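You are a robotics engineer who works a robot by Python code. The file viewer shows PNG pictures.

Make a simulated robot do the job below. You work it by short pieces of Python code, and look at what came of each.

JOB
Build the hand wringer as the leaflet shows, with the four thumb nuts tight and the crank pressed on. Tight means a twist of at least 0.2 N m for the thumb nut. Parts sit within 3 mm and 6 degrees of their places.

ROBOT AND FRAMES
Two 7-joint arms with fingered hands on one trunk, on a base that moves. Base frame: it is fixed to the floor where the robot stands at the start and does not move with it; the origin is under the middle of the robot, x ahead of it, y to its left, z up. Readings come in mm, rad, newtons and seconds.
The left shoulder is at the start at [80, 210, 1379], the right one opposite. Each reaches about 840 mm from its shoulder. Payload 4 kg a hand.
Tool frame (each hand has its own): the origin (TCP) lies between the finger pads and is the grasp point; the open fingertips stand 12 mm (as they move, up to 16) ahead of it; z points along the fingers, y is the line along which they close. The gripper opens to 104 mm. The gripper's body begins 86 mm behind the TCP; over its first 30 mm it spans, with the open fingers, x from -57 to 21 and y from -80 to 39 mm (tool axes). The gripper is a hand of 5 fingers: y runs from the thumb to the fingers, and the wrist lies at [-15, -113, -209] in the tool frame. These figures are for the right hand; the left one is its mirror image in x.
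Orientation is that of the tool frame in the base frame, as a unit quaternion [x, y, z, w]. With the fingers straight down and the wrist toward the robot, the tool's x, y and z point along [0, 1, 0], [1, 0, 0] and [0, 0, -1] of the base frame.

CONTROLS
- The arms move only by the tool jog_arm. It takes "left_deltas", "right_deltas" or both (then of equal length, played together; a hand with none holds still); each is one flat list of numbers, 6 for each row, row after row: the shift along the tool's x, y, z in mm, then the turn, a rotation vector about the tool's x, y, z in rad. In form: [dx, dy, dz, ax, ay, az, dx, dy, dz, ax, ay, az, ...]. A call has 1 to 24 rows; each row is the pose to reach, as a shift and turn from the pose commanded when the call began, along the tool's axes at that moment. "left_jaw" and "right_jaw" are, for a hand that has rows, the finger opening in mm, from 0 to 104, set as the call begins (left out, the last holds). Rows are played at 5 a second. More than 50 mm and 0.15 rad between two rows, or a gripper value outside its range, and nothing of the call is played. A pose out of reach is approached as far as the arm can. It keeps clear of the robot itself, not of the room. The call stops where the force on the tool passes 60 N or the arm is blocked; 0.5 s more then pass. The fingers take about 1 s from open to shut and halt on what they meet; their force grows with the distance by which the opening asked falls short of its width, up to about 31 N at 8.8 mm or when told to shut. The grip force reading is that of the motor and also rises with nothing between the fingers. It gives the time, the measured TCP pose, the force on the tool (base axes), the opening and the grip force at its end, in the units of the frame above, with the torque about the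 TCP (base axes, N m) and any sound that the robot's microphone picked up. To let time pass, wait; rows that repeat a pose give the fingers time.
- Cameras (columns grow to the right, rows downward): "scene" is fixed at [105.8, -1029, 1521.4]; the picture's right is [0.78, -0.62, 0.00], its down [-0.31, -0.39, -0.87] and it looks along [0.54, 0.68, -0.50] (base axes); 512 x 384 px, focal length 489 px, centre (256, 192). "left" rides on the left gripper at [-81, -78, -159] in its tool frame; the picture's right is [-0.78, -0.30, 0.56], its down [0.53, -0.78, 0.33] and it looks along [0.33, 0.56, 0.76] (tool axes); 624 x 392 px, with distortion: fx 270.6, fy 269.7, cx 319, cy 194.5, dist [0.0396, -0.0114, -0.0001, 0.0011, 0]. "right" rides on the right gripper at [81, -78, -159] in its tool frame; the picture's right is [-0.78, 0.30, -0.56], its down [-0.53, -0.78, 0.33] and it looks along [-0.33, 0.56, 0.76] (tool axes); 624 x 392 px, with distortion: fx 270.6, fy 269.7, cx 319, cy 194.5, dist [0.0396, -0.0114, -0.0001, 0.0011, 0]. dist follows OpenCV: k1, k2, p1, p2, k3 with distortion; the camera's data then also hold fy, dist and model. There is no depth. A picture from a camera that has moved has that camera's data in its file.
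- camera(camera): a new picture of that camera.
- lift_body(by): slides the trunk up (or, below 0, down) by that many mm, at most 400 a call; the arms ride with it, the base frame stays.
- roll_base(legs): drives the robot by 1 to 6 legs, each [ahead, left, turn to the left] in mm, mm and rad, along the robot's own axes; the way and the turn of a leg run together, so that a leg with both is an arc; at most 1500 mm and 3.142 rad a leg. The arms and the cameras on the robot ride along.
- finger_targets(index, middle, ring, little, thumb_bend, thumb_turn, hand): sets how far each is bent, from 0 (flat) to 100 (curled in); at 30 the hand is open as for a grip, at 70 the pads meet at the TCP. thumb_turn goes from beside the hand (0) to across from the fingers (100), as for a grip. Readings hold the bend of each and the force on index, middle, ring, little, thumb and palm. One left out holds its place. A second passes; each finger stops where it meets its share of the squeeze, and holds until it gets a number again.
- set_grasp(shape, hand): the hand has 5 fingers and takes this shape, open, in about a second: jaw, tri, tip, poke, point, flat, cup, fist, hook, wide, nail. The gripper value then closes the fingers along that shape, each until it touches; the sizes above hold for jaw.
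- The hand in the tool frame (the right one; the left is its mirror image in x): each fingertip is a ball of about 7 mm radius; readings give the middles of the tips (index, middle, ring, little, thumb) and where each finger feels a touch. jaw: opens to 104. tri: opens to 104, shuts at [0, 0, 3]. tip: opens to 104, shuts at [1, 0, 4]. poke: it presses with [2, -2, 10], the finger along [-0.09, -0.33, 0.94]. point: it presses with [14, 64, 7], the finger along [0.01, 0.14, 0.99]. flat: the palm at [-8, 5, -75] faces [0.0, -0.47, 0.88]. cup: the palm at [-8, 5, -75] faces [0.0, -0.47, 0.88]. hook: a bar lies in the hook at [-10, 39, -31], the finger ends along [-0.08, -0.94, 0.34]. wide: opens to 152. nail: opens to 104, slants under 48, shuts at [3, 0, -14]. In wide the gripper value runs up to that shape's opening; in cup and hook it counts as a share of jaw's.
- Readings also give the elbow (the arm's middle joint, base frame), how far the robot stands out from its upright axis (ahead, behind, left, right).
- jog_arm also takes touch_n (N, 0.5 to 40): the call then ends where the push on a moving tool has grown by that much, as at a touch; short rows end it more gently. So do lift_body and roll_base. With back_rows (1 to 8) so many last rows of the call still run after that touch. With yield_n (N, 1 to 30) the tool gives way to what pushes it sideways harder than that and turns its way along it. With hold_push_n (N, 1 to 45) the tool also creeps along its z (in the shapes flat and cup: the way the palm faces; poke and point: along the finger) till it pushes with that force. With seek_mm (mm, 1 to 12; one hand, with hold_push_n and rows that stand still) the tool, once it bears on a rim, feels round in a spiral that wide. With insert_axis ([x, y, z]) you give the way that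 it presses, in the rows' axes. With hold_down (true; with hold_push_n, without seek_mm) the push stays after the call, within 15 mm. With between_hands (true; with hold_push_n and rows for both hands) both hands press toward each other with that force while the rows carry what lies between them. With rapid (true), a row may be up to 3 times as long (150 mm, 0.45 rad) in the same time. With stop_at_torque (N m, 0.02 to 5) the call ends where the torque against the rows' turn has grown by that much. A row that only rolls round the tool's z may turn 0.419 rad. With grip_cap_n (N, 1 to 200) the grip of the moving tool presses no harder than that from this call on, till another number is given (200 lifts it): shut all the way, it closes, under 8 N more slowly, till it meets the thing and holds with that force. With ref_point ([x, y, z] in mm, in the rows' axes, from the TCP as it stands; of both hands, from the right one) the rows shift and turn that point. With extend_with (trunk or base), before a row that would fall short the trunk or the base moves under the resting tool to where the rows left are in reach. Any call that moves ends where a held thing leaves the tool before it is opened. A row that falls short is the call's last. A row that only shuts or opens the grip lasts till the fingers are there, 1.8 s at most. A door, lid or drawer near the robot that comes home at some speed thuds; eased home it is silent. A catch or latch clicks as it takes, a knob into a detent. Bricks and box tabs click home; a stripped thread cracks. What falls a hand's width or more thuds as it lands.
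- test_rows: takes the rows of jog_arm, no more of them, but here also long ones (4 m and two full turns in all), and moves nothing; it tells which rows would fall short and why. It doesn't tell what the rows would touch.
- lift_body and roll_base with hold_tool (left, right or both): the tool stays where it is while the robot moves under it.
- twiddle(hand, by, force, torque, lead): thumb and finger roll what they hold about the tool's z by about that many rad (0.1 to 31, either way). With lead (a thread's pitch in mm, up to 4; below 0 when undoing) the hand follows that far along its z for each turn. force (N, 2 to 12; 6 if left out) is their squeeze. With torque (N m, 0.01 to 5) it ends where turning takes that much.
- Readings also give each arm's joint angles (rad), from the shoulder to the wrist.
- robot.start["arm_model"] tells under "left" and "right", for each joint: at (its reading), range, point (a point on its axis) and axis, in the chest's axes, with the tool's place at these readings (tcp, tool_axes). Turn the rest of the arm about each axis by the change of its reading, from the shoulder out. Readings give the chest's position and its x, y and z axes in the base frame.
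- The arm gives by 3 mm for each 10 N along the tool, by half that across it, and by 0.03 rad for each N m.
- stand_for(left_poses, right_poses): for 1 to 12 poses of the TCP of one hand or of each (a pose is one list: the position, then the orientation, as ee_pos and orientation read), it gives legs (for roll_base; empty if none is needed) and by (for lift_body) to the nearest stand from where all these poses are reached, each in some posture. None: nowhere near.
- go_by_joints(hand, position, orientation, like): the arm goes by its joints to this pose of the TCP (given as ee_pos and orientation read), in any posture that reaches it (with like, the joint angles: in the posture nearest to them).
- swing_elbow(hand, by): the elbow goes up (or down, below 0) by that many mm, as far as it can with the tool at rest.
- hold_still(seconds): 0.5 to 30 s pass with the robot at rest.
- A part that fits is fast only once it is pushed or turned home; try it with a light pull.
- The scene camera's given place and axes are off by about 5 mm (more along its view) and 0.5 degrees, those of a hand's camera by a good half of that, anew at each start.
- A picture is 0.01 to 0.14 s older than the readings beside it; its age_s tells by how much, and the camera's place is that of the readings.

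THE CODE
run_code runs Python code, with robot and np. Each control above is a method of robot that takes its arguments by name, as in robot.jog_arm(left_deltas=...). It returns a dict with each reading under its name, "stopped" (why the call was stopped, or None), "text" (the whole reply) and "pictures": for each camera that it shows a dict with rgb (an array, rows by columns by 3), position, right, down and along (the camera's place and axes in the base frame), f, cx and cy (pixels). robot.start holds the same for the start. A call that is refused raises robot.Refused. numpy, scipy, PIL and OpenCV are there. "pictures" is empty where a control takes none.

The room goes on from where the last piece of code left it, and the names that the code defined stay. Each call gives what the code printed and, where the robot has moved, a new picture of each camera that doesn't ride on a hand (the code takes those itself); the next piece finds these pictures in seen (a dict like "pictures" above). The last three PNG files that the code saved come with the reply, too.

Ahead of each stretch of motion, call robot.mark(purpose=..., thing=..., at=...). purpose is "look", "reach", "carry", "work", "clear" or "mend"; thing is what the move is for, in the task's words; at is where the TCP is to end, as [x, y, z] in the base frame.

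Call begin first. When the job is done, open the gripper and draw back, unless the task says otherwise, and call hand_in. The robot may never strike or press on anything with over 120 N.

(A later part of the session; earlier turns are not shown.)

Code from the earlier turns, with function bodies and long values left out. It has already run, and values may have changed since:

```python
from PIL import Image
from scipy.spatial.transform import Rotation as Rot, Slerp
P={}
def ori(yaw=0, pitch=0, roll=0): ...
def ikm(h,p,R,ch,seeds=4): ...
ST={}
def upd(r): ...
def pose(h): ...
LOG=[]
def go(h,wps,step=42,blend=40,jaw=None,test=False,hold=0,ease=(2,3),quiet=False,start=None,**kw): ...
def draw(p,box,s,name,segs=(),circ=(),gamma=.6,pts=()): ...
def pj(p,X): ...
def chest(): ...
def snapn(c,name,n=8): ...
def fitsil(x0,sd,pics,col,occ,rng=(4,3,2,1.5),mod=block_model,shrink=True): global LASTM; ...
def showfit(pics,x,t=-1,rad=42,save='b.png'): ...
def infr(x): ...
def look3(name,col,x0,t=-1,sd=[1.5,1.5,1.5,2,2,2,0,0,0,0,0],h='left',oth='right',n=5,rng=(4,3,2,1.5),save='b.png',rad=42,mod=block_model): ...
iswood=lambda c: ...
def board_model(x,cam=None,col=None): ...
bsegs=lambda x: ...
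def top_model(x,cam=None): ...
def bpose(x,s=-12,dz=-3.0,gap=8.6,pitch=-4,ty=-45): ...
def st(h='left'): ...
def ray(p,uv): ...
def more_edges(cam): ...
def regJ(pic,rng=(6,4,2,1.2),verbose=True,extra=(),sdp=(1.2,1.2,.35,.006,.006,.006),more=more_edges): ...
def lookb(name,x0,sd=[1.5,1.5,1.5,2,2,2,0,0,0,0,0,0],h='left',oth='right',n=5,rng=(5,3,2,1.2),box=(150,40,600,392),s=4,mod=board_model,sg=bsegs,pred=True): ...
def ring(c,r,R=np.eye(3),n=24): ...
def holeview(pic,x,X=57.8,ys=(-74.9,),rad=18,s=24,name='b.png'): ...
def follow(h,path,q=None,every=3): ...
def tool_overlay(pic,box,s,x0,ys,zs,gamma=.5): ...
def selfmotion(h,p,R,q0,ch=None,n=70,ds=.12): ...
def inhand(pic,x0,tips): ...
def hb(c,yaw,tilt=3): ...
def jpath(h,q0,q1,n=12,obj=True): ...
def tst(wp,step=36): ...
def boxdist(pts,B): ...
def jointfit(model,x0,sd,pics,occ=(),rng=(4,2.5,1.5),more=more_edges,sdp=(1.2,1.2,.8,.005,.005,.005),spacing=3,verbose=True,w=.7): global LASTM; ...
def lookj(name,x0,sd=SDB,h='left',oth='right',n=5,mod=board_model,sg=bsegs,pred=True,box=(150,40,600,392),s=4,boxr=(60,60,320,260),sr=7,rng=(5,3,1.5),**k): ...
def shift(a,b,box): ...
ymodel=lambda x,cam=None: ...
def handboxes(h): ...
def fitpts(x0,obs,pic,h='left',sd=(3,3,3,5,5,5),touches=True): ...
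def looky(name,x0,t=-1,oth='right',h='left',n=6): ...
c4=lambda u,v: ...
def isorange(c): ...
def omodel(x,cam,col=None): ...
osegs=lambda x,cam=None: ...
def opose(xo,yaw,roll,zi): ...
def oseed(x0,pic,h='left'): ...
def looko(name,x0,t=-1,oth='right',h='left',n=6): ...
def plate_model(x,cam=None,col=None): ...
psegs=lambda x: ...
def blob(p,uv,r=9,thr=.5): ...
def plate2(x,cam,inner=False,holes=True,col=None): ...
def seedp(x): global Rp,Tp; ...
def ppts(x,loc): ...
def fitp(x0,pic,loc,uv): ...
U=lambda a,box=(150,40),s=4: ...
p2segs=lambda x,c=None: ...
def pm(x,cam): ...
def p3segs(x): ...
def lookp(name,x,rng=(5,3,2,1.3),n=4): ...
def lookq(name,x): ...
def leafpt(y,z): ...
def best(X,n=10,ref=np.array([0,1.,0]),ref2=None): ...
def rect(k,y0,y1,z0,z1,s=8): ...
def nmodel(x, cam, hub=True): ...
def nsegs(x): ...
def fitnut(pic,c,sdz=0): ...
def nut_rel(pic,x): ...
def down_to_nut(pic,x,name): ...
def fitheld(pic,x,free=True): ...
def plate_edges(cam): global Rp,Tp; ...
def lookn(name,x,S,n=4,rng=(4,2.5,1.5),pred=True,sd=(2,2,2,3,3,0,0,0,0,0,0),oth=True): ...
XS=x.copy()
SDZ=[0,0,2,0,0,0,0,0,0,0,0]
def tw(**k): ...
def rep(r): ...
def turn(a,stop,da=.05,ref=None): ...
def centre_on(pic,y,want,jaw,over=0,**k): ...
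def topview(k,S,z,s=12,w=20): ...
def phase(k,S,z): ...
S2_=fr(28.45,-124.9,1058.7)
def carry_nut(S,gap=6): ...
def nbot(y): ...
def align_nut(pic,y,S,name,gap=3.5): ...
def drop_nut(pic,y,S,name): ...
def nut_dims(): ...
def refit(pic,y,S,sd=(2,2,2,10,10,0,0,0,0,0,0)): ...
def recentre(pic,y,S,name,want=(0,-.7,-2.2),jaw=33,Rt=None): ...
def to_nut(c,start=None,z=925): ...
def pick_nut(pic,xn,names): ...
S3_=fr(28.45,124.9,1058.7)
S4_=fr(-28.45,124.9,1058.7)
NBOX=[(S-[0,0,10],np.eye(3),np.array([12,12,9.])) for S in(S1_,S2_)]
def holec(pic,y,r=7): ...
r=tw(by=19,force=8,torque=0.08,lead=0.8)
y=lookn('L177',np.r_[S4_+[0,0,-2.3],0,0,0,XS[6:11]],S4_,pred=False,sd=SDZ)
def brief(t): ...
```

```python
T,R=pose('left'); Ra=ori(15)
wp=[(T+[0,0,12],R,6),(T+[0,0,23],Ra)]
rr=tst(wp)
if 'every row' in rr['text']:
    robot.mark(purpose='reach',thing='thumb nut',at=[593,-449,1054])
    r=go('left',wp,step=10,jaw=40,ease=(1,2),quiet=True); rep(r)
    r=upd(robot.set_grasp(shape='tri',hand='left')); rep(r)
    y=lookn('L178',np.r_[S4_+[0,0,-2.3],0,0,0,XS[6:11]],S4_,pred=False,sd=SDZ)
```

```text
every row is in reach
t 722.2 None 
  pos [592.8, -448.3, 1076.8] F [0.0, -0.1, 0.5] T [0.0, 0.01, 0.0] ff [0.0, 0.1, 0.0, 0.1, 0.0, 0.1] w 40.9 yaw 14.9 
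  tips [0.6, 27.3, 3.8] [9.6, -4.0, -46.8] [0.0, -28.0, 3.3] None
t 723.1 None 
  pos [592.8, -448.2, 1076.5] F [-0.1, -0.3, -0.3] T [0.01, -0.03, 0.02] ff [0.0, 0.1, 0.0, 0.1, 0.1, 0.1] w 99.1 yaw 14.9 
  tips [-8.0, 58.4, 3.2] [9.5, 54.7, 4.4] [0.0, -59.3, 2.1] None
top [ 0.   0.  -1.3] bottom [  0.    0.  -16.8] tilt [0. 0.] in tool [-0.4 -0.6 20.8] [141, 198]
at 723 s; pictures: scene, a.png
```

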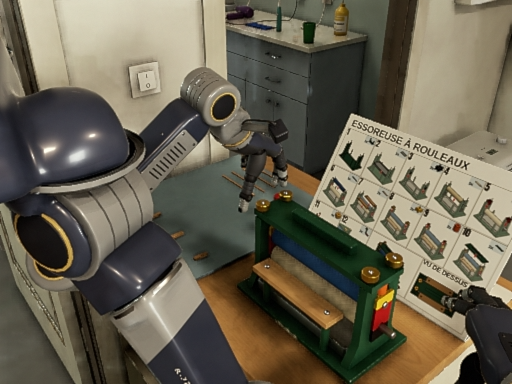

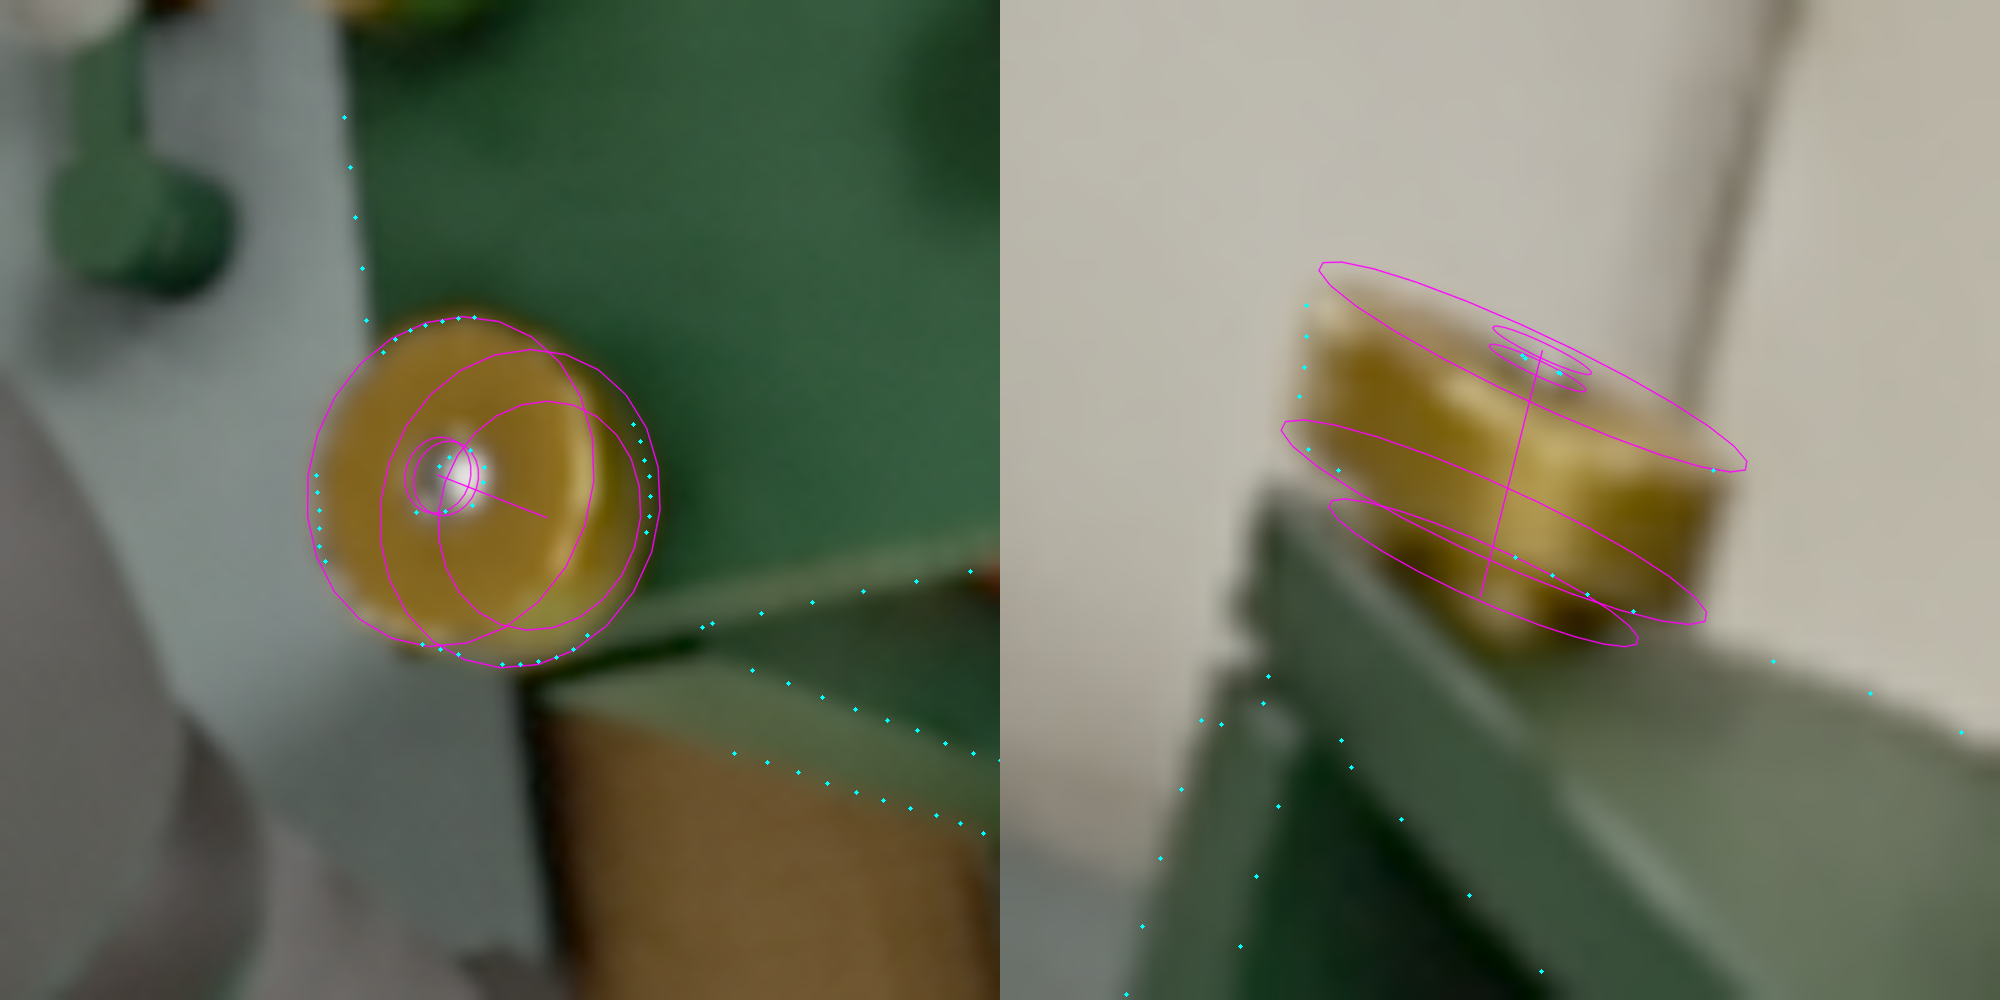

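```python
y[2]=S4_[2]-2.0
def tri_down(pic,y,S,name,want=(0.5,0,-2.5)):
    T,R=pose('left'); d=R@(nut_rel(pic,y)-np.array(want))
    r=go('left',[(T+d*[1,1,0]+[0,0,-4],R,2),(T+d,R)],step=5,jaw=40,ease=(4,2),quiet=True,touch_n=4); rep(r)
    return lookn(name,np.r_[S+[0,0,-2.3],0,0,0,XS[6:11]],S,pred=False,sd=SDZ)
y=tri_down('L178',y,S4_,'L179')
```

```text
t 726.0 None 
  pos [592.4, -448.4, 1054.4] F [0.1, 0.2, -0.2] T [0.01, 0.01, -0.02] ff [0.0, 0.0, 0.0, 0.0, 0.0, 0.0] w 40.6 yaw 14.9 
  tips [-8.8, 26.9, 4.3] [9.7, 27.1, 3.4] [-0.7, -27.7, 3.5] None
top [ 0.   0.  -1.8] bottom [  0.    0.  -17.3] tilt [0. 0.] in tool [ 0.4  0.1 -0.8] [129, 180]
at 726 s; pictures: scene, a.png
```

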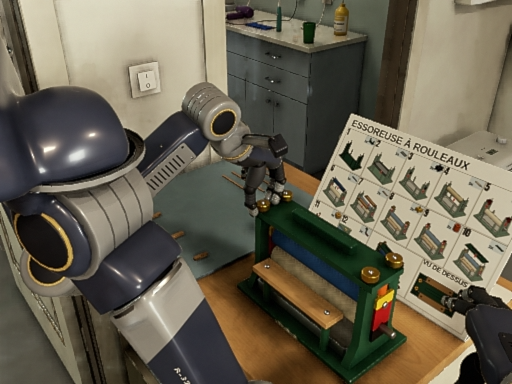

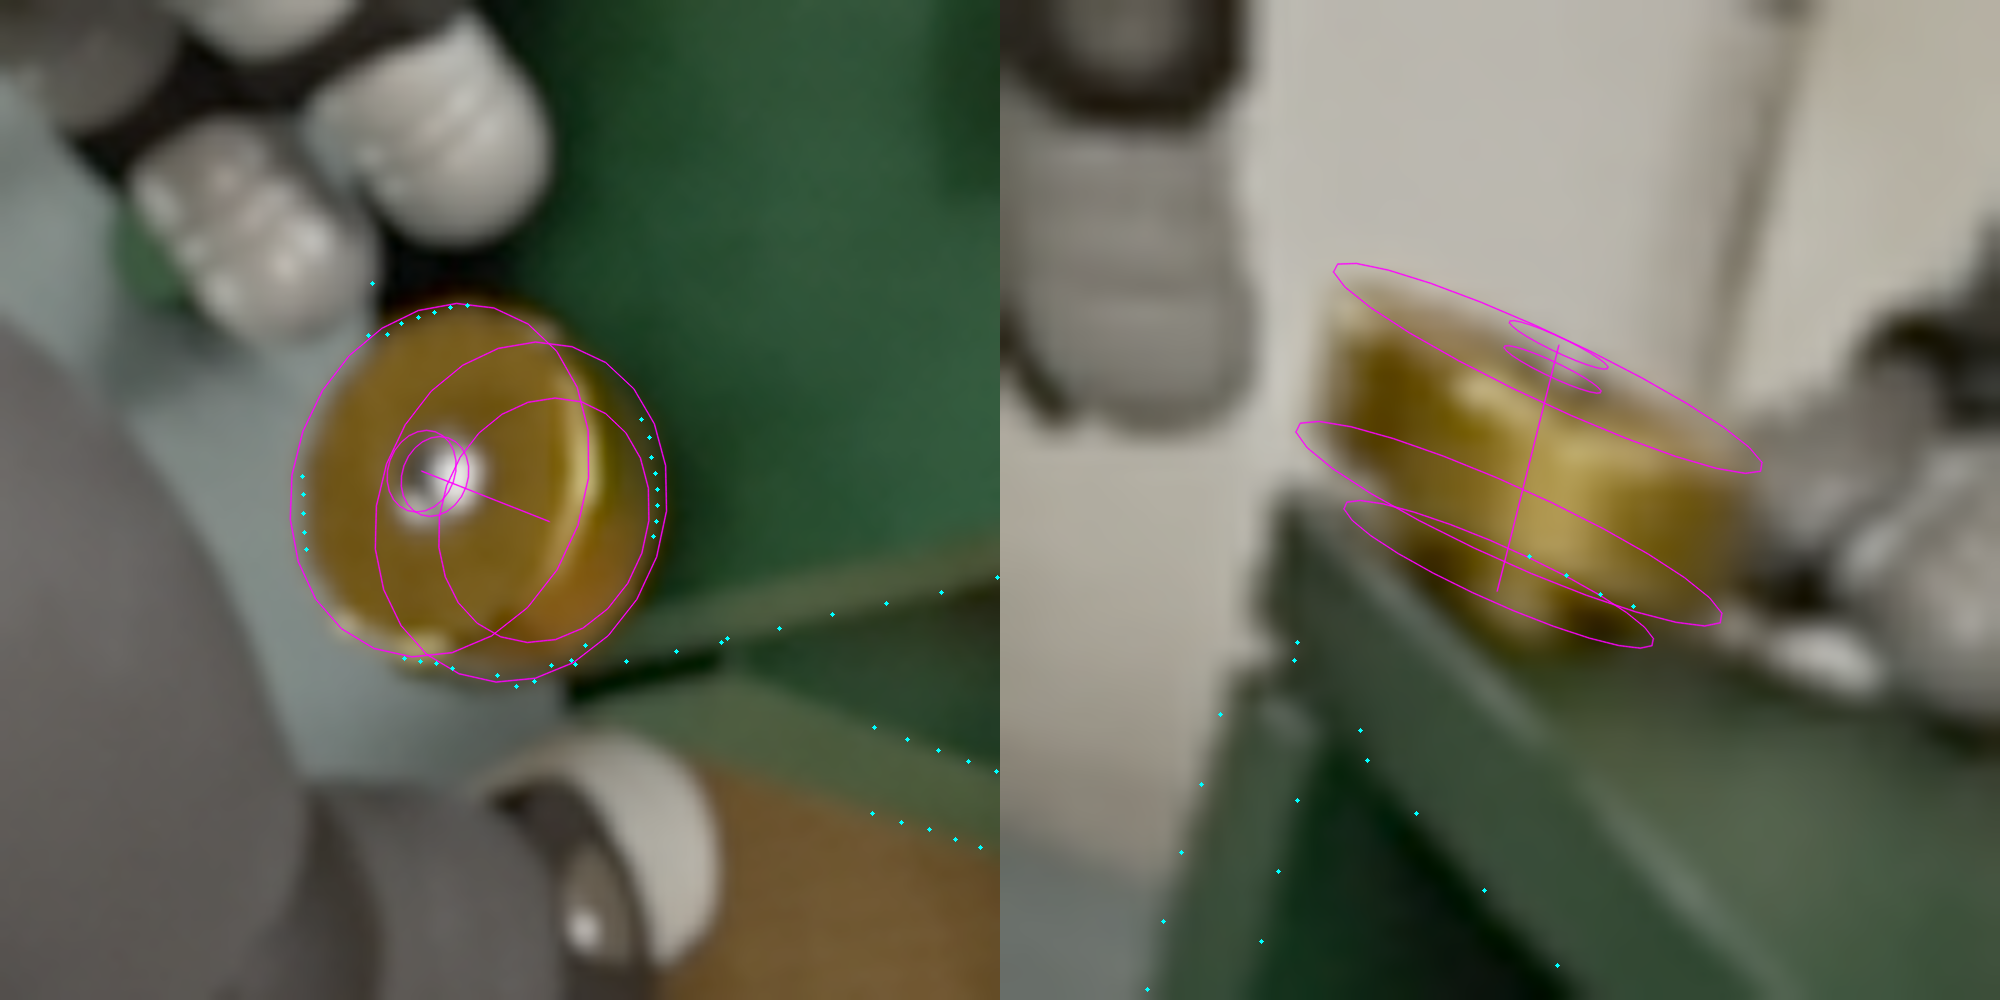

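```python
robot.mark(purpose='work',thing='thumb nut',at=[593,-449,1053])
r=upd(robot.jog_arm(left_deltas=[0,0,1,0,0,0]*2,left_jaw=0,grip_cap_n=200)); rep(r)
if ST['left_finger forces'][4]<20:
    r=upd(robot.jog_arm(left_deltas=[0]*6,left_jaw=0)); rep(r)
r=turn(.55,.3,da=.06)
snapn('left','L180',2); draw(P['L180'],(260,160,420,320),6,'a.png',gamma=.6)
```

```text
t 726.9 None 
  pos [593.4, -449.5, 1053.8] F [0.8, 0.5, 1.3] T [-0.02, 0.03, -0.01] ff [0.1, 0.0, 0.1, 0.0, 0.0, 0.0] w 24.5 yaw 14.9 
  tips [-9.2, 16.8, 3.6] [8.5, 17.2, 4.4] [-0.2, -21.5, 2.2] None
t 727.6 None 
  pos [593.4, -449.9, 1053.3] F [1.0, -2.0, -0.7] T [0.05, -0.04, 0.03] ff [6.7, 7.6, 0.1, 0.1, 12.6, 0.0] w 13.9 yaw 14.8 
  tips [-8.6, 10.0, 3.1] [8.6, 11.2, 3.7] [-0.7, -15.9, 1.9] [[-8.1, 8.7, 3.6], [8.0, 9.9, 3.8], None, None, [0.5, -13.8, 2.6]]
t 729.8 None 
  pos [594.9, -449.0, 1053.7] F [4.4, 3.1, 1.1] T [0.13, 0.11, 0.04] ff [15.4, 34.2, 0.0, 0.0, 53.4, 0.1] w 2.1 yaw -16.5 
  tips [-11.3, 8.6, 4.5] [10.1, 5.0, 2.6] [-15.4, -6.1, 0.6] [[-9.8, 7.5, 3.9], [9.3, 5.5, 2.9], None, None, [-11.0, -10.1, 2.4]]
at 730 s; pictures: scene, a.png
```

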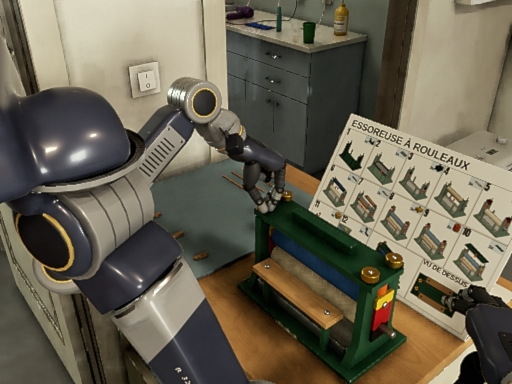

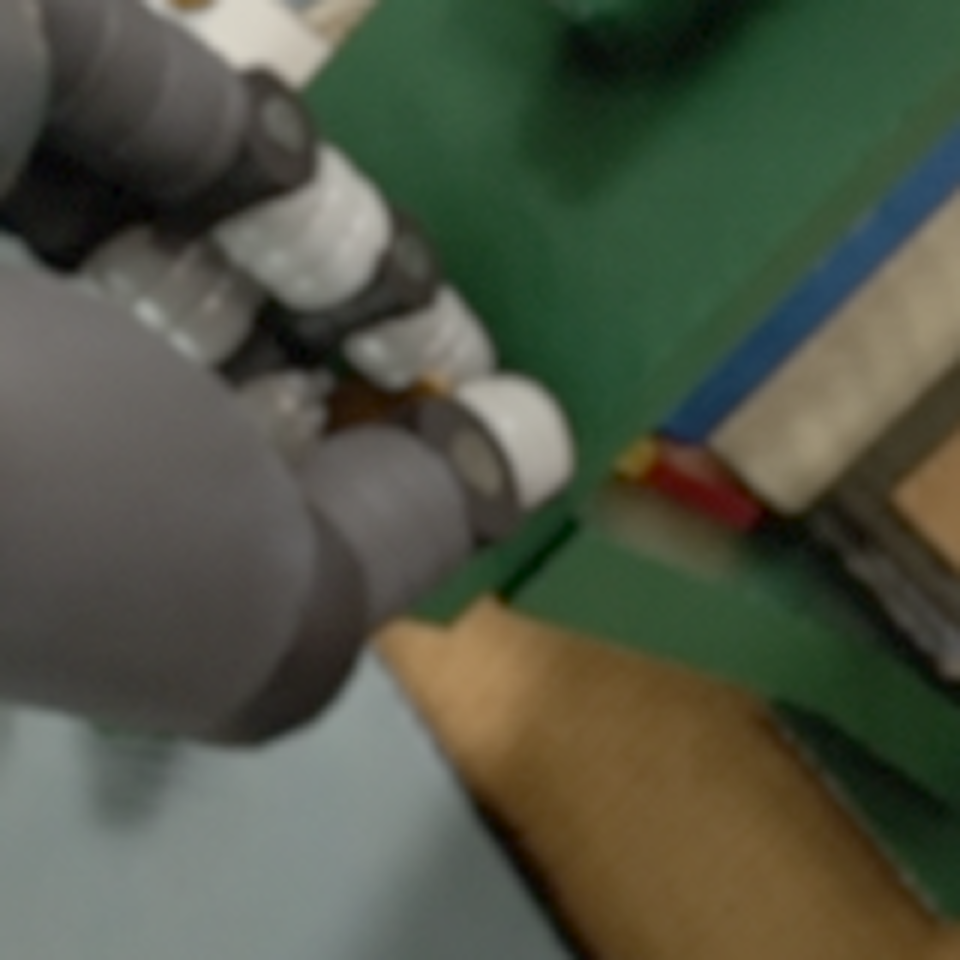

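```python
print(LOG[-1])
robot.mark(purpose='mend',thing='thumb nut',at=[593,-449,1053])
r=upd(robot.jog_arm(left_deltas=[0]*6,left_jaw=42)); rep(r)
r=upd(robot.jog_arm(left_deltas=[v for i in range(1,5) for v in (0,0,0,0,0,-.5*i/4)],touch_n=5)); rep(r)
y=lookn('L181',np.r_[S4_+[0,0,-2.3],0,0,0,XS[6:11]],S4_,pred=False,sd=SDZ)
for k in('L177','L178','L179','L181'): print(k,phase(k,S4_,1056.4))
```

```text
clock: 729.8
left_ee_pos: [594.9, -449.0, 1053.7]
left_orientation: [0.801, 0.598, 0.002, -0.003]
left_ft_force: [4.4, 3.1, 1.1]
left_wrist_torque: [0.13, 0.11, 0.04]
left_grip_width: 2.1
left_gripper_force: 30.6
left_shape: tri
left_bend: [68.0, 71.0, 100.0, 100.0, 68.0, 94.0]
left_finger forces: [15.4, 34.2, 0.0, 0.0, 53.4, 0.1]
left_fingertips: [[-11.3, 8.6, 4.5], [10.1, 5.0, 2.6], [25.8, -4.2, -65.9], [37.1, -5.1, -70.9], [-15.4, -6.1, 0.6]]
left_touch: [[-9.8, 7.5, 3.9], [9.3, 5.5, 2.9], -, -, [-11.0, -10.1, 2.4]]
left_joint angles: [-1.382, 0.915, 0.969, 1.836, -0.763, -1.581, -0.257]
left_elbow: [251.2, -422.2, 1075.6]
right_ee_pos: [560.2, -852.5, 1051.2]
right_orientation: [0.386, 0.869, 0.307, 0.039]
right_ft_force: [0.1, 0.2, 0.2]
right_wrist_torque: [-0.01, 0.0, -0.03]
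right_grip_width: 103.8
right_gripper_force: 0.1
right_shape: jaw
right_bend: [30.0, 30.0, 30.0, 30.0, 30.0, 97.0]
right_finger forces: [0.0, 0.0, 0.0, 0.0, 0.1, 0.1]
right_fingertips: [[6.1, 57.9, 3.5], [-10.8, 58.8, 4.1], [-27.9, 59.4, -0.3], [-42.7, 57.3, -18.5], [-0.2, -58.3, 2.1]]
right_joint angles: [1.122, 0.731, -0.035, 1.197, 1.408, -2.007, -1.136]
right_elbow: [303.7, -781.5, 1033.6]
left joints allow a turn about the tool's z of: [1.047, -2.793]
trunk travel left (down, up): [-645.0, 195.0]
robot x, y, heading: [146.1, -404.7, -0.004]
stands out: [500.0, 270.0, 291.0, 680.0]
chest position: [149.5, -406.7, 1267.5]
chest axes: [[1.0, -0.0046, -0.0029], [0.0046, 1.0, 0.0013], [0.0029, -0.0013, 1.0]]
t 732.1 None 
  pos [592.7, -449.3, 1057.0] F [-2.3, -1.1, 6.1] T [-0.04, -0.26, -0.08] ff [0.1, 6.2, 0.1, 0.0, 0.1, 0.1] w 56.5 yaw -16.7 
  tips [-8.9, 28.1, 4.2] [7.8, 26.9, 3.9] [4.9, -41.5, 3.0] [None, [11.1, 41.3, 0.2], None, None, None]
t 733.6 None 
  pos [593.3, -449.9, 1053.8] F [0.0, -0.6, -0.3] T [-0.04, -0.01, 0.0] ff [0.0, 0.0, 0.1, 0.0, 0.1, 0.0] w 40.8 yaw 12.2 
  tips [-8.9, 28.1, 4.2] [9.1, 28.1, 5.8] [-0.2, -29.2, 2.8] None
noise 10.68
top [ 0.   0.  -1.9] bottom [  0.    0.  -17.4] tilt [0. 0.] in tool [ 1.3 -0.  -2. ] [128, 189]
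L177 (np.float64(18.0), np.float64(0.09), 30, np.float64(0.04))
L178 (np.float64(14.4), np.float64(0.09), 92, np.float64(0.12))
L179 (np.float64(12.6), np.float64(0.13), 95, np.float64(0.13))
L181 (np.float64(20.5), np.float64(0.07), 96, np.float64(0.16))
at 734 s; pictures: scene, a.png
```

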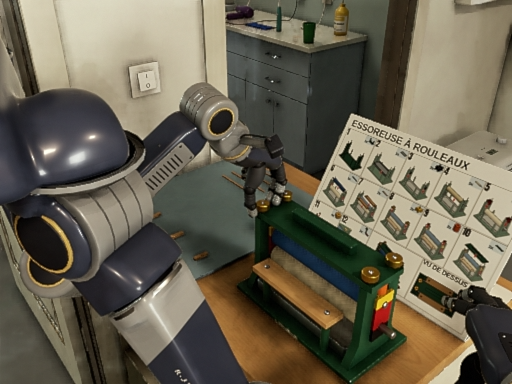

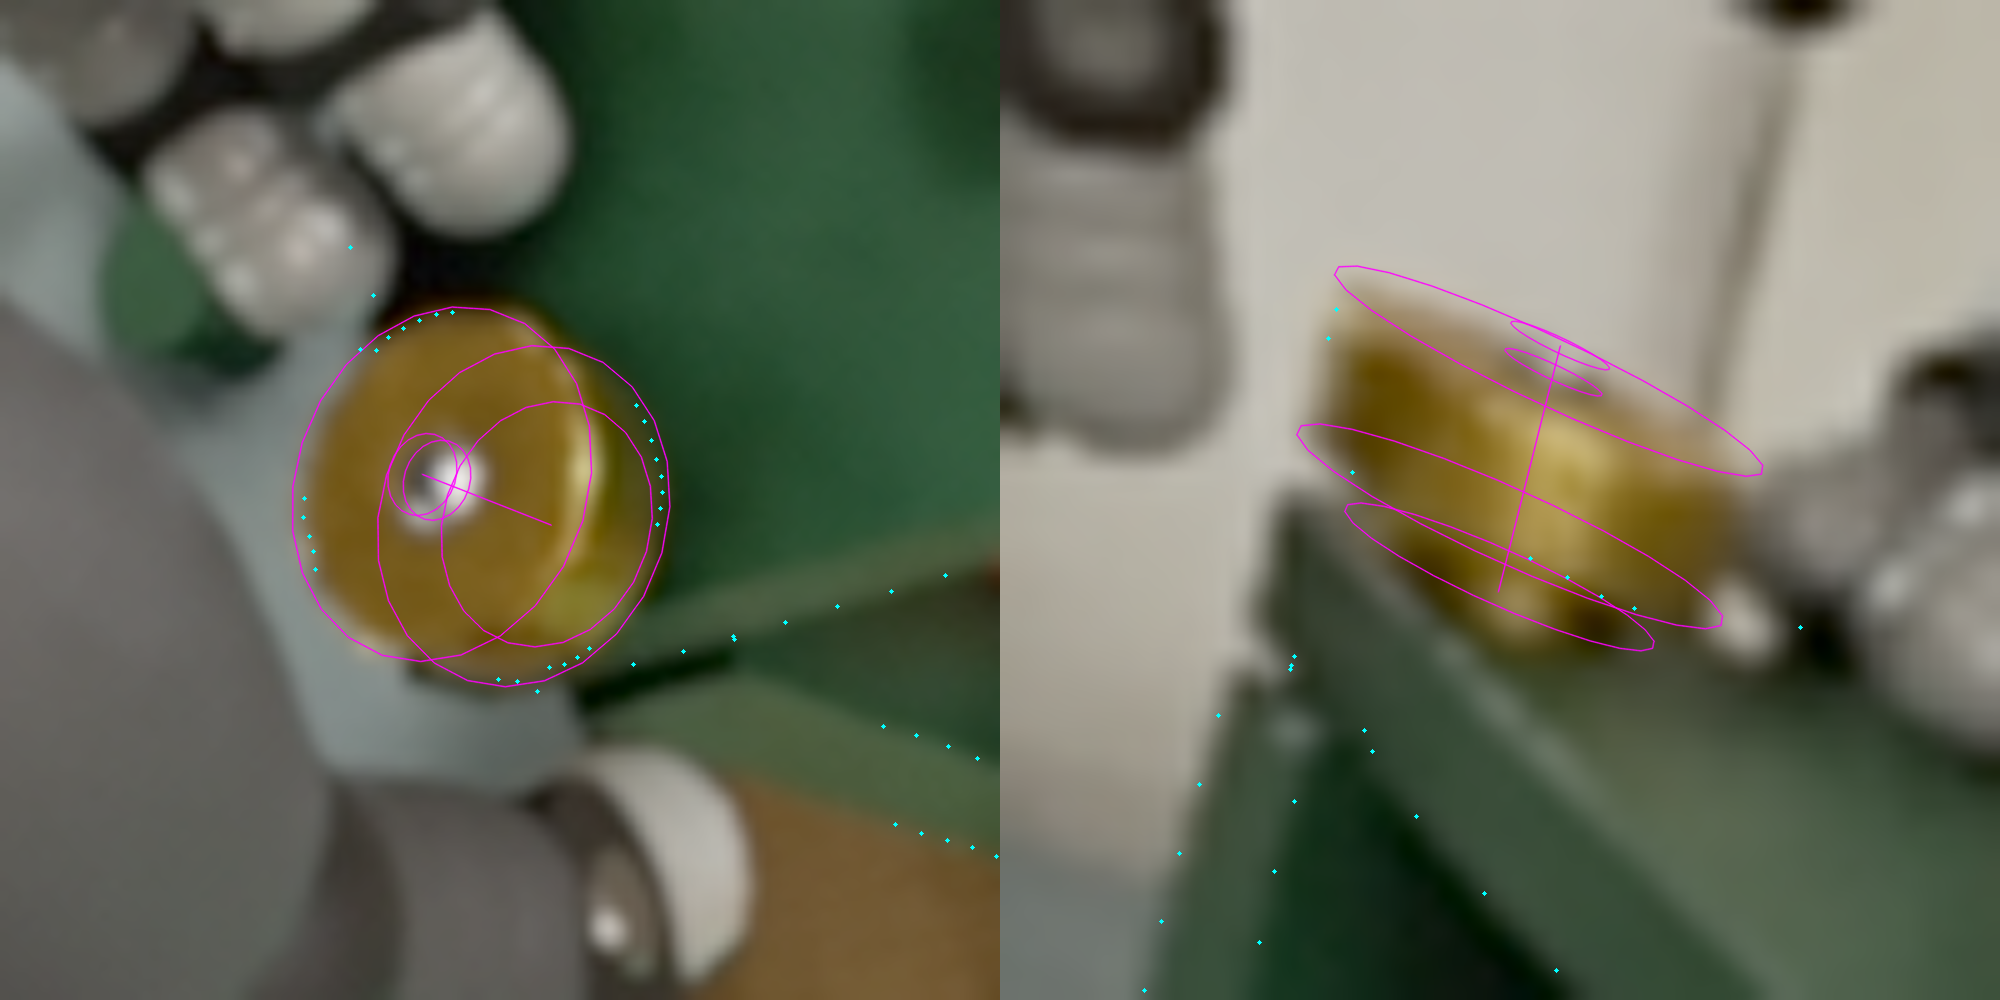

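```python
robot.mark(purpose='work',thing='thumb nut',at=[593,-449,1053])
r=upd(robot.jog_arm(left_deltas=[0]*6,left_jaw=0,grip_cap_n=22)); rep(r); print(ST['left_gripper_force'],ST['left_bend'])
snapn('left','L182',2); snapn('right','L182r',2)
u=pj(P['L182r'],S4_-[0,0,8]).round().astype(int)
Image.fromarray(np.hstack([np.array(draw(P['L182'],(280,180,380,280),10,None,gamma=.6)),np.array(draw(P['L182r'],(u[0]-25,u[1]-25,u[0]+25,u[1]+25),20,None,gamma=.6))])).save('a.png')
```

```text
t 734.9 None 
  pos [592.8, -449.5, 1053.7] F [-0.4, -1.4, 0.4] T [0.0, -0.04, -0.02] ff [8.3, 8.6, 0.0, 0.0, 16.9, 0.0] w 17.7 yaw 12.0 
  tips [-8.9, 13.6, 4.1] [8.5, 15.4, 4.5] [0.2, -18.0, 2.7] [[-6.3, 9.6, 4.6], [7.2, 11.1, 3.8], None, None, [0.0, -12.5, 2.8]]
22.0 [65.0, 64.0, 97.0, 98.0, 62.0, 100.0]
at 735 s; pictures: scene, a.png
```

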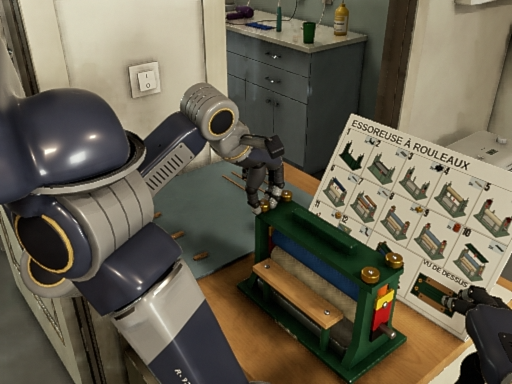

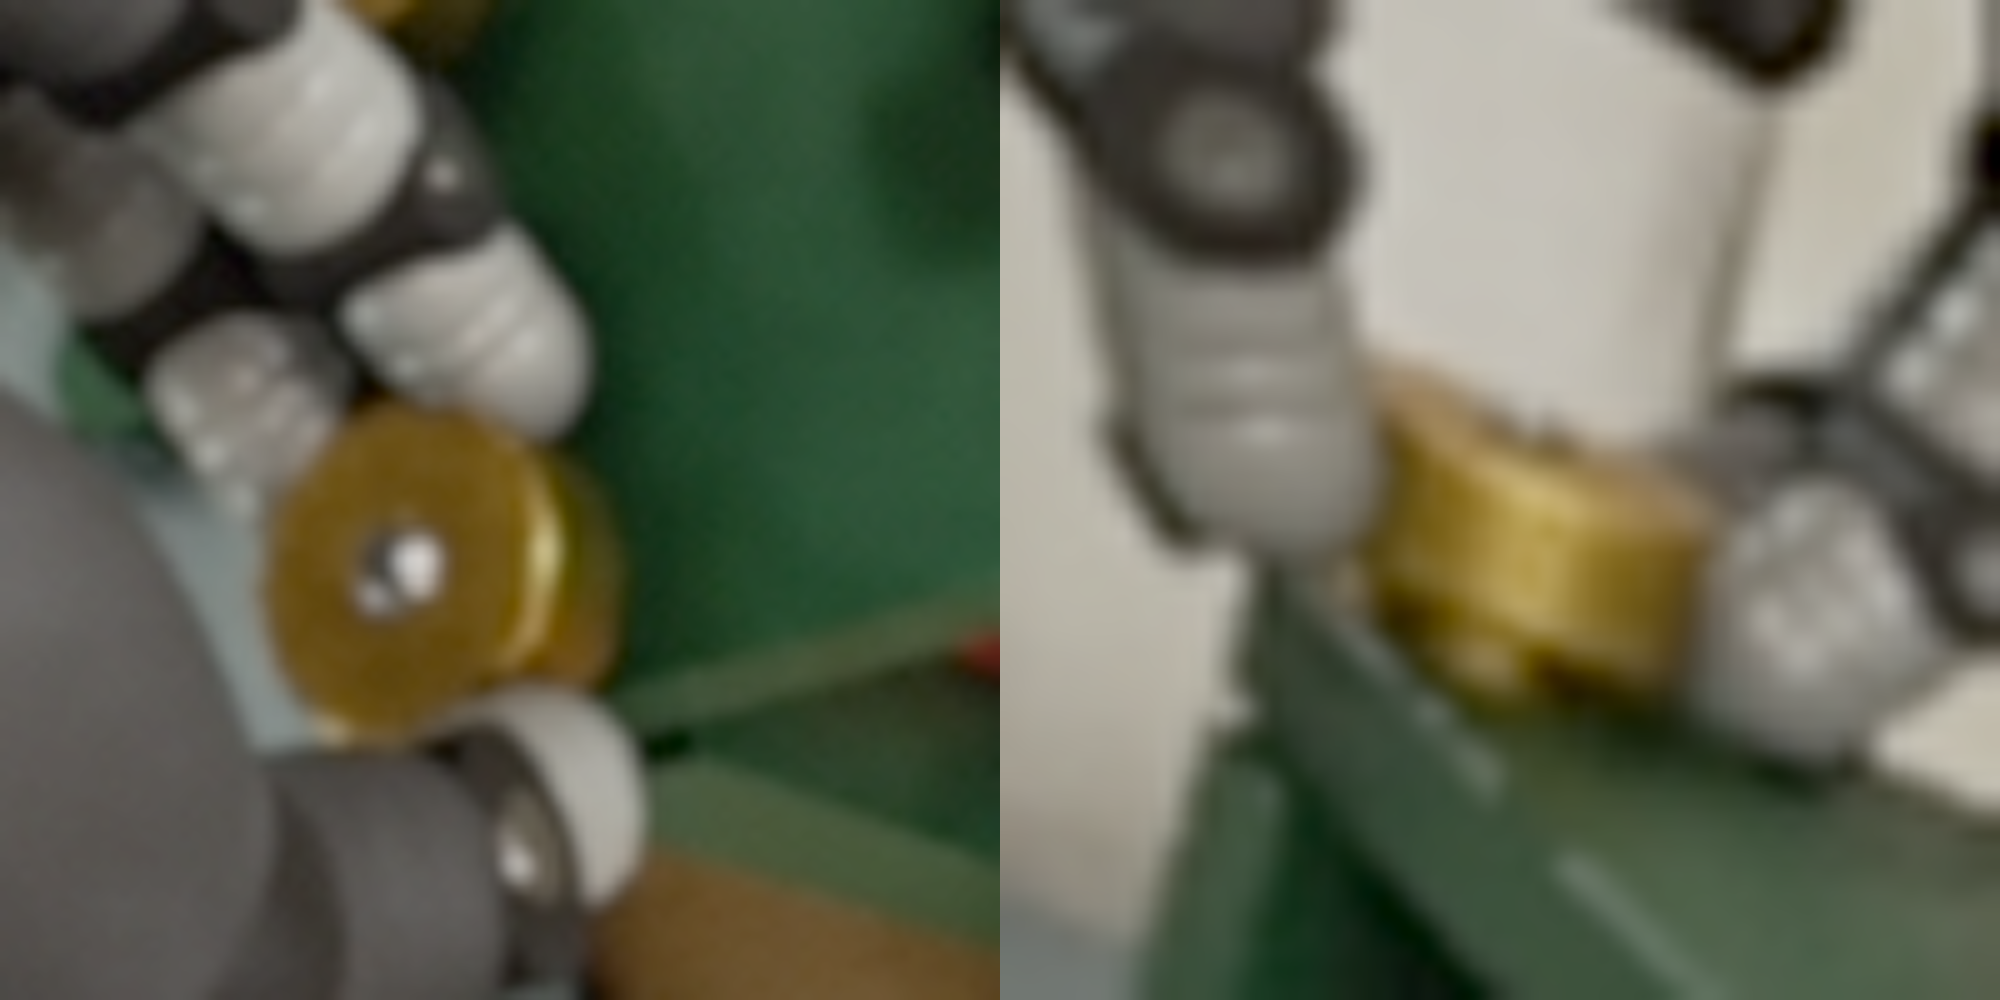

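```python
def tstep(a=.2,stop=.3,da=.05):
    r=turn(a,stop,da); Tz=ST['left_wrist_torque'][2]; F=np.array(ST['left_ft_force']); th=ST['left_fingertips'][4]
    return Tz,np.hypot(F[0],F[1]),th[0],r
def tighten(n=4,a=.2,goal=.25,ymin=-50):
    for i in range(n):
        Tz,F,thx,r=tstep(a)
        R=pose('left')[1]; yaw=np.degrees(np.arctan2(R[1,1],R[0,1]))
        if Tz>=goal or F>7 or abs(thx)>6 or r['stopped'] or yaw-np.degrees(a)<ymin: break
tighten(2)
```

```text
t 736.1 None 
  pos [593.2, -448.3, 1053.4] F [-1.1, 1.8, 0.4] T [-0.01, 0.01, 0.11] ff [11.3, 12.2, 0.0, 0.0, 21.9, 0.1] w 15.5 yaw 1.0 
  tips [-8.1, 13.6, 4.4] [9.6, 14.5, 3.8] [-3.2, -17.8, 3.2] [[-6.7, 10.9, 4.1], [6.5, 10.3, 3.5], None, None, [-2.7, -12.3, 3.4]]
t 737.2 None 
  pos [593.2, -448.7, 1053.5] F [-0.5, 1.9, 0.3] T [0.06, 0.01, 0.13] ff [10.4, 13.0, 0.0, 0.0, 22.0, 0.0] w 15.3 yaw -10.3 
  tips [-8.1, 13.6, 4.4] [9.6, 14.5, 3.8] [-1.7, -17.2, 2.6] [[-6.0, 10.8, 3.9], [7.1, 9.7, 3.8], None, None, [-2.7, -12.1, 3.0]]
at 737 s; pictures: scene
```

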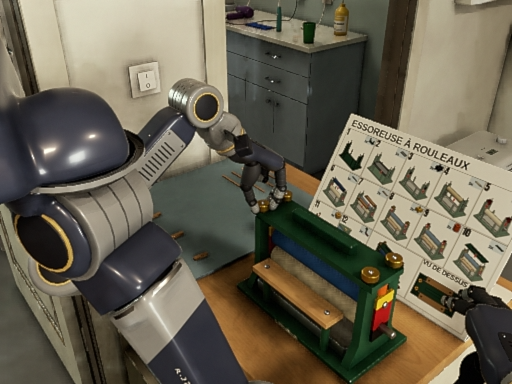

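```python
tighten(4,ymin=-60); print([l for l in LOG[-1].split('\n') if 'allow' in l or 'joint angles' in l])
```

```text
t 738.2 None 
  pos [593.3, -449.7, 1053.9] F [-0.9, 0.7, -0.2] T [-0.05, 0.02, 0.16] ff [10.0, 13.4, 0.1, 0.1, 22.7, 0.0] w 15.7 yaw -21.8 
  tips [-8.1, 13.6, 4.4] [9.6, 14.5, 3.8] [-0.9, -17.7, 2.9] [[-6.0, 10.6, 3.9], [6.4, 10.9, 4.1], None, None, [-0.6, -13.1, 3.0]]
t 739.2 None 
  pos [593.4, -449.8, 1053.7] F [-1.2, 0.2, 0.8] T [0.01, -0.01, 0.21] ff [10.1, 13.1, 0.1, 0.1, 22.5, 0.0] w 15.2 yaw -33.5 
  tips [-8.1, 13.6, 4.4] [9.3, 14.4, 3.4] [-0.9, -17.7, 2.9] [[-5.9, 9.9, 3.7], [6.5, 9.5, 3.9], None, None, [0.3, -13.5, 2.6]]
t 740.3 None 
  pos [593.8, -449.5, 1053.6] F [-0.4, 0.9, 1.7] T [0.0, -0.01, 0.28] ff [11.4, 14.2, 0.0, 0.0, 22.4, 0.0] w 14.9 yaw -44.6 
  tips [-8.1, 13.6, 4.4] [8.1, 14.1, 4.0] [-0.9, -17.7, 2.9] [[-7.3, 10.1, 4.0], [5.7, 9.9, 4.5], None, None, [-0.2, -12.8, 2.7]]
['left_joint angles: [-1.227, 0.934, 0.997, 1.824, -0.433, -1.751, -0.768]', 'right_joint angles: [1.122, 0.73, -0.037, 1.197, 1.408, -2.007, -1.138]', "left joints allow a turn about the tool's z of: [2.443, -3.316]"]
at 740 s; pictures: scene
```

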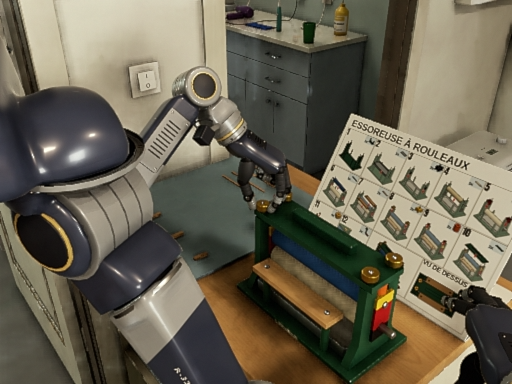

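```python
tstep(.15)
def tread(n=6):
    v=[]
    for i in range(n):
        p=robot.camera(camera='left')
        v.append(p.get('left_wrist_torque',[np.nan]*3)[2])
    return v
print(tread())
```

```text
t 741.1 None 
  pos [593.2, -449.1, 1053.8] F [-0.4, 1.4, 0.2] T [0.01, -0.05, 0.3] ff [11.3, 14.2, 0.0, 0.0, 23.3, 0.0] w 15.0 yaw -53.2 
  tips [-8.0, 14.9, 4.0] [8.1, 14.1, 4.0] [-0.3, -18.0, 2.9] [[-7.3, 10.4, 4.2], [5.9, 10.8, 3.4], None, None, [0.4, -12.8, 3.1]]
[nan, nan, nan, nan, nan, nan]
at 741 s; pictures: scene
```

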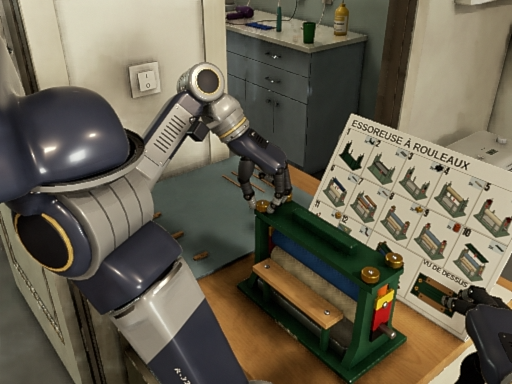

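```python
def hop(S,yaw,via=None,h=16):
    T,R=pose('left'); Ra=ori(yaw); E=np.r_[S[:2],1053.5+h]
    wp=[(np.r_[T[:2],1053.5+18],R,8)]+(via or [])+[(E+[0,0,6],Ra,10),(E,Ra)]
    rr=tst(wp)
    if 'every row' not in rr['text']: return None
    robot.mark(purpose='clear',thing='thumb nut',at=(T+[0,0,18]).round().tolist())
    r=upd(robot.jog_arm(left_deltas=[0]*6,left_jaw=34)); rep(r)
    robot.mark(purpose='reach',thing='thumb nut',at=[round(S[0]),round(S[1]),1054])
    r=go('left',wp,step=16 if via is None else 34,jaw=40,ease=(3,3),quiet=True); rep(r); return r
r=hop(S3_,15)
y=lookn('L183',np.r_[S3_+[0,0,-2.3],0,0,0,XS[6:11]],S3_,pred=False,sd=SDZ)
```

```text
every row is in reach
t 742.6 None 
  pos [593.1, -449.3, 1053.5] F [-0.1, -0.2, -0.6] T [0.01, 0.03, 0.01] ff [0.0, 0.0, 0.1, 0.1, 0.0, 0.0] w 33.0 yaw -53.6 
  tips [-9.8, 24.0, 4.3] [8.4, 23.1, 4.2] [0.3, -25.0, 3.1] None
t 747.7 None 
  pos [650.1, -449.0, 1069.2] F [-0.7, 0.3, 0.2] T [0.01, 0.02, -0.02] ff [0.0, 0.1, 0.0, 0.0, 0.0, 0.0] w 38.2 yaw 14.9 
  tips [-9.4, 27.1, 2.9] [7.8, 26.9, 4.0] [0.4, -27.9, 3.7] None
noise 5.95
top [ 0.   0.  -1.7] bottom [  0.    0.  -17.2] tilt [0. 0.] in tool [ 0.8 -0.7 13.9] [77, 184]
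at 748 s; pictures: scene, a.png
```

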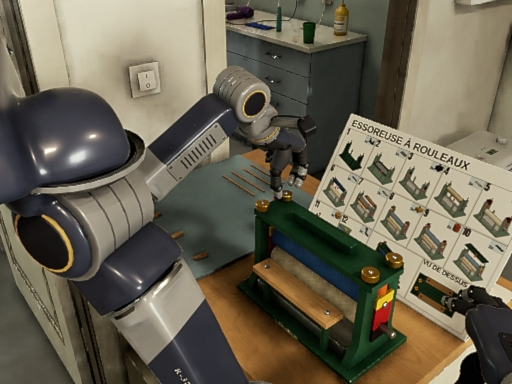

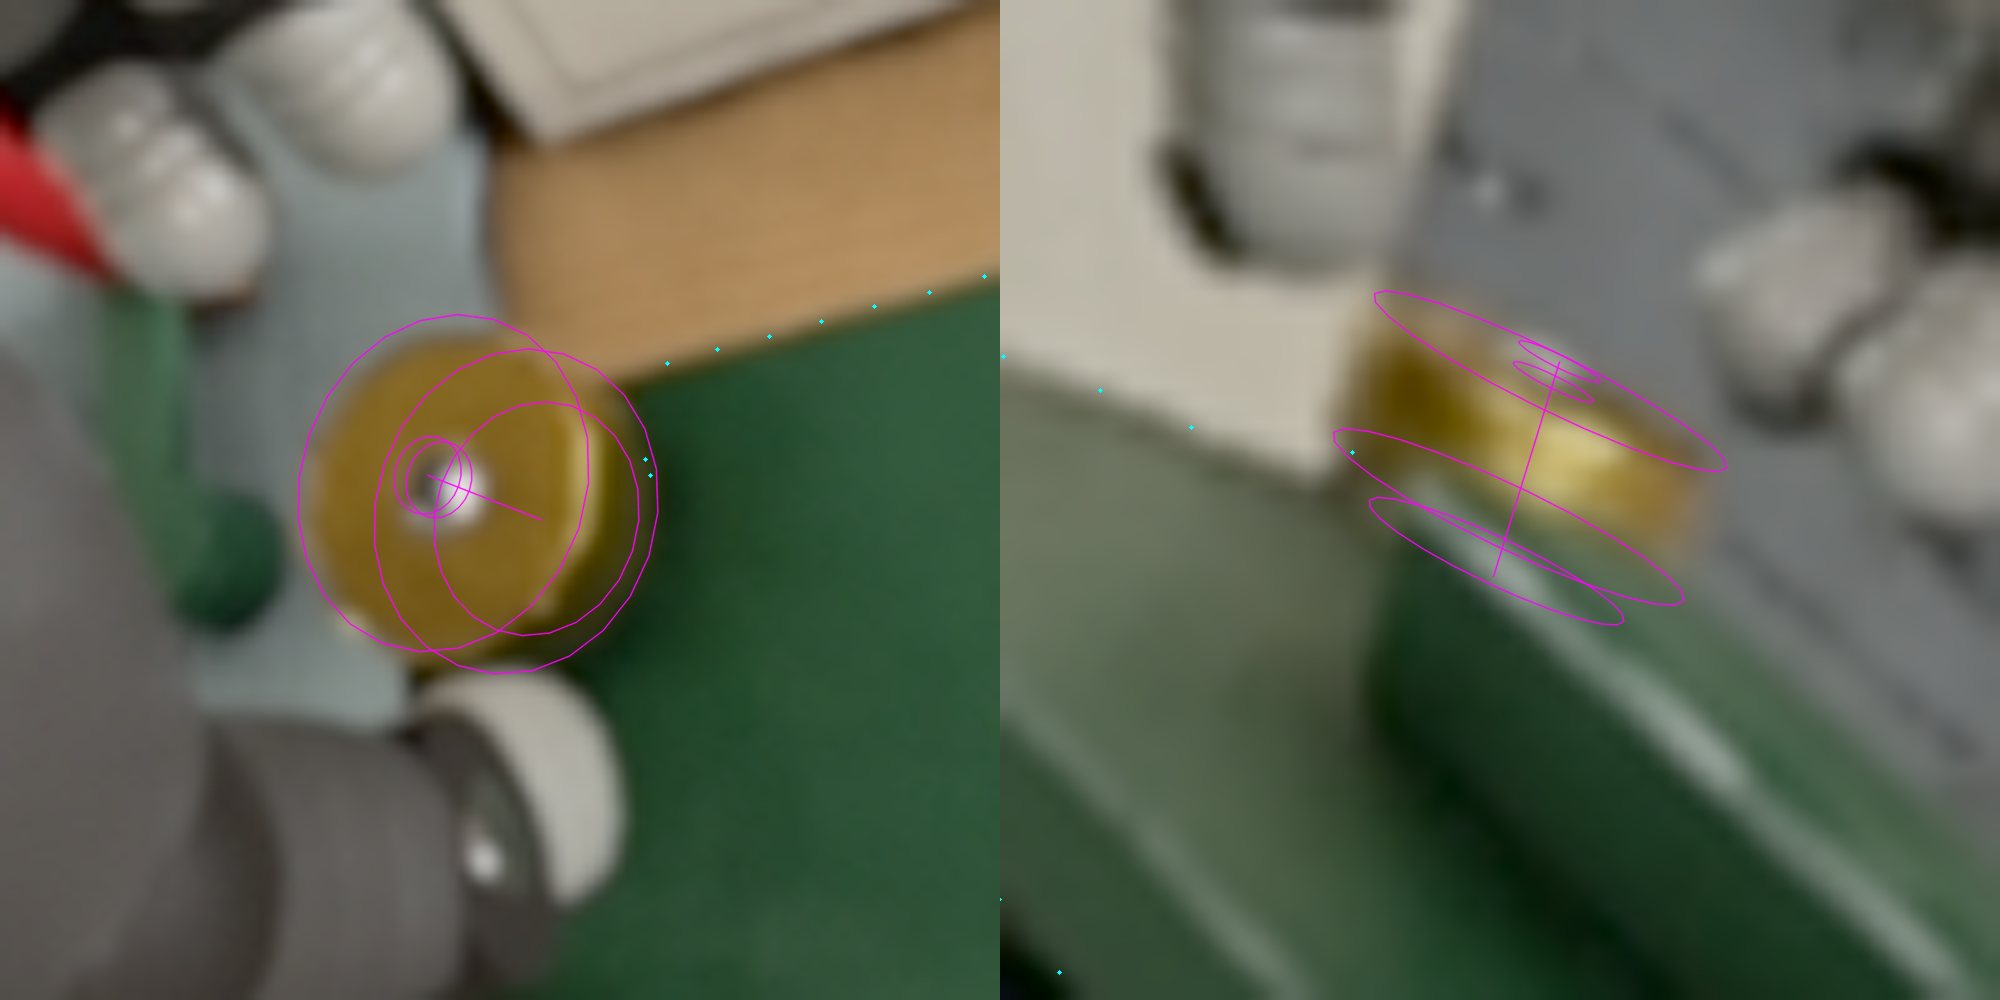

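```python
T,R=pose('left'); d=R@np.array([0,-.9,16.0])
r=go('left',[(T+d,R)],step=5,ease=(1,2),quiet=True,touch_n=4); rep(r)
y=lookn('L184',np.r_[S3_+[0,0,-2.3],0,0,0,XS[6:11]],S3_,pred=False,sd=SDZ); d=nut_rel('L184',y)
if abs(d[0]-.7)<1.6 and abs(d[1])<2 and -4<d[2]<-.5:
    robot.mark(purpose='work',thing='thumb nut',at=[650,-449,1053])
    r=upd(robot.jog_arm(left_deltas=[0]*6,left_jaw=0,grip_cap_n=22)); rep(r)
```

```text
t 749.0 None 
  pos [648.4, -451.0, 1053.7] F [-0.1, -0.6, -0.5] T [0.03, 0.01, -0.02] ff [0.0, 0.0, 0.0, 0.1, 0.0, 0.0] w 38.2 yaw 14.9 
  tips [-9.4, 27.1, 2.9] [7.8, 26.9, 4.0] [0.4, -27.9, 3.7] None
noise 3.64
top [ 0.   0.  -2.8] bottom [  0.    0.  -18.3] tilt [0. 0.] in tool [ 1.3  1.3 -1.2] [79, 179]
t 750.5 None 
  pos [647.9, -451.1, 1053.7] F [-0.8, -1.2, 0.1] T [-0.04, -0.01, 0.04] ff [9.0, 8.4, 0.0, 0.1, 19.1, 0.0] w 12.3 yaw 14.9 
  tips [-9.0, 11.7, 4.2] [9.5, 11.7, 3.3] [-0.7, -12.9, 2.9] [[-8.7, 11.1, 4.8], [8.5, 10.8, 2.7], None, None, [-0.3, -12.2, 3.9]]
at 751 s; pictures: scene, a.png
```

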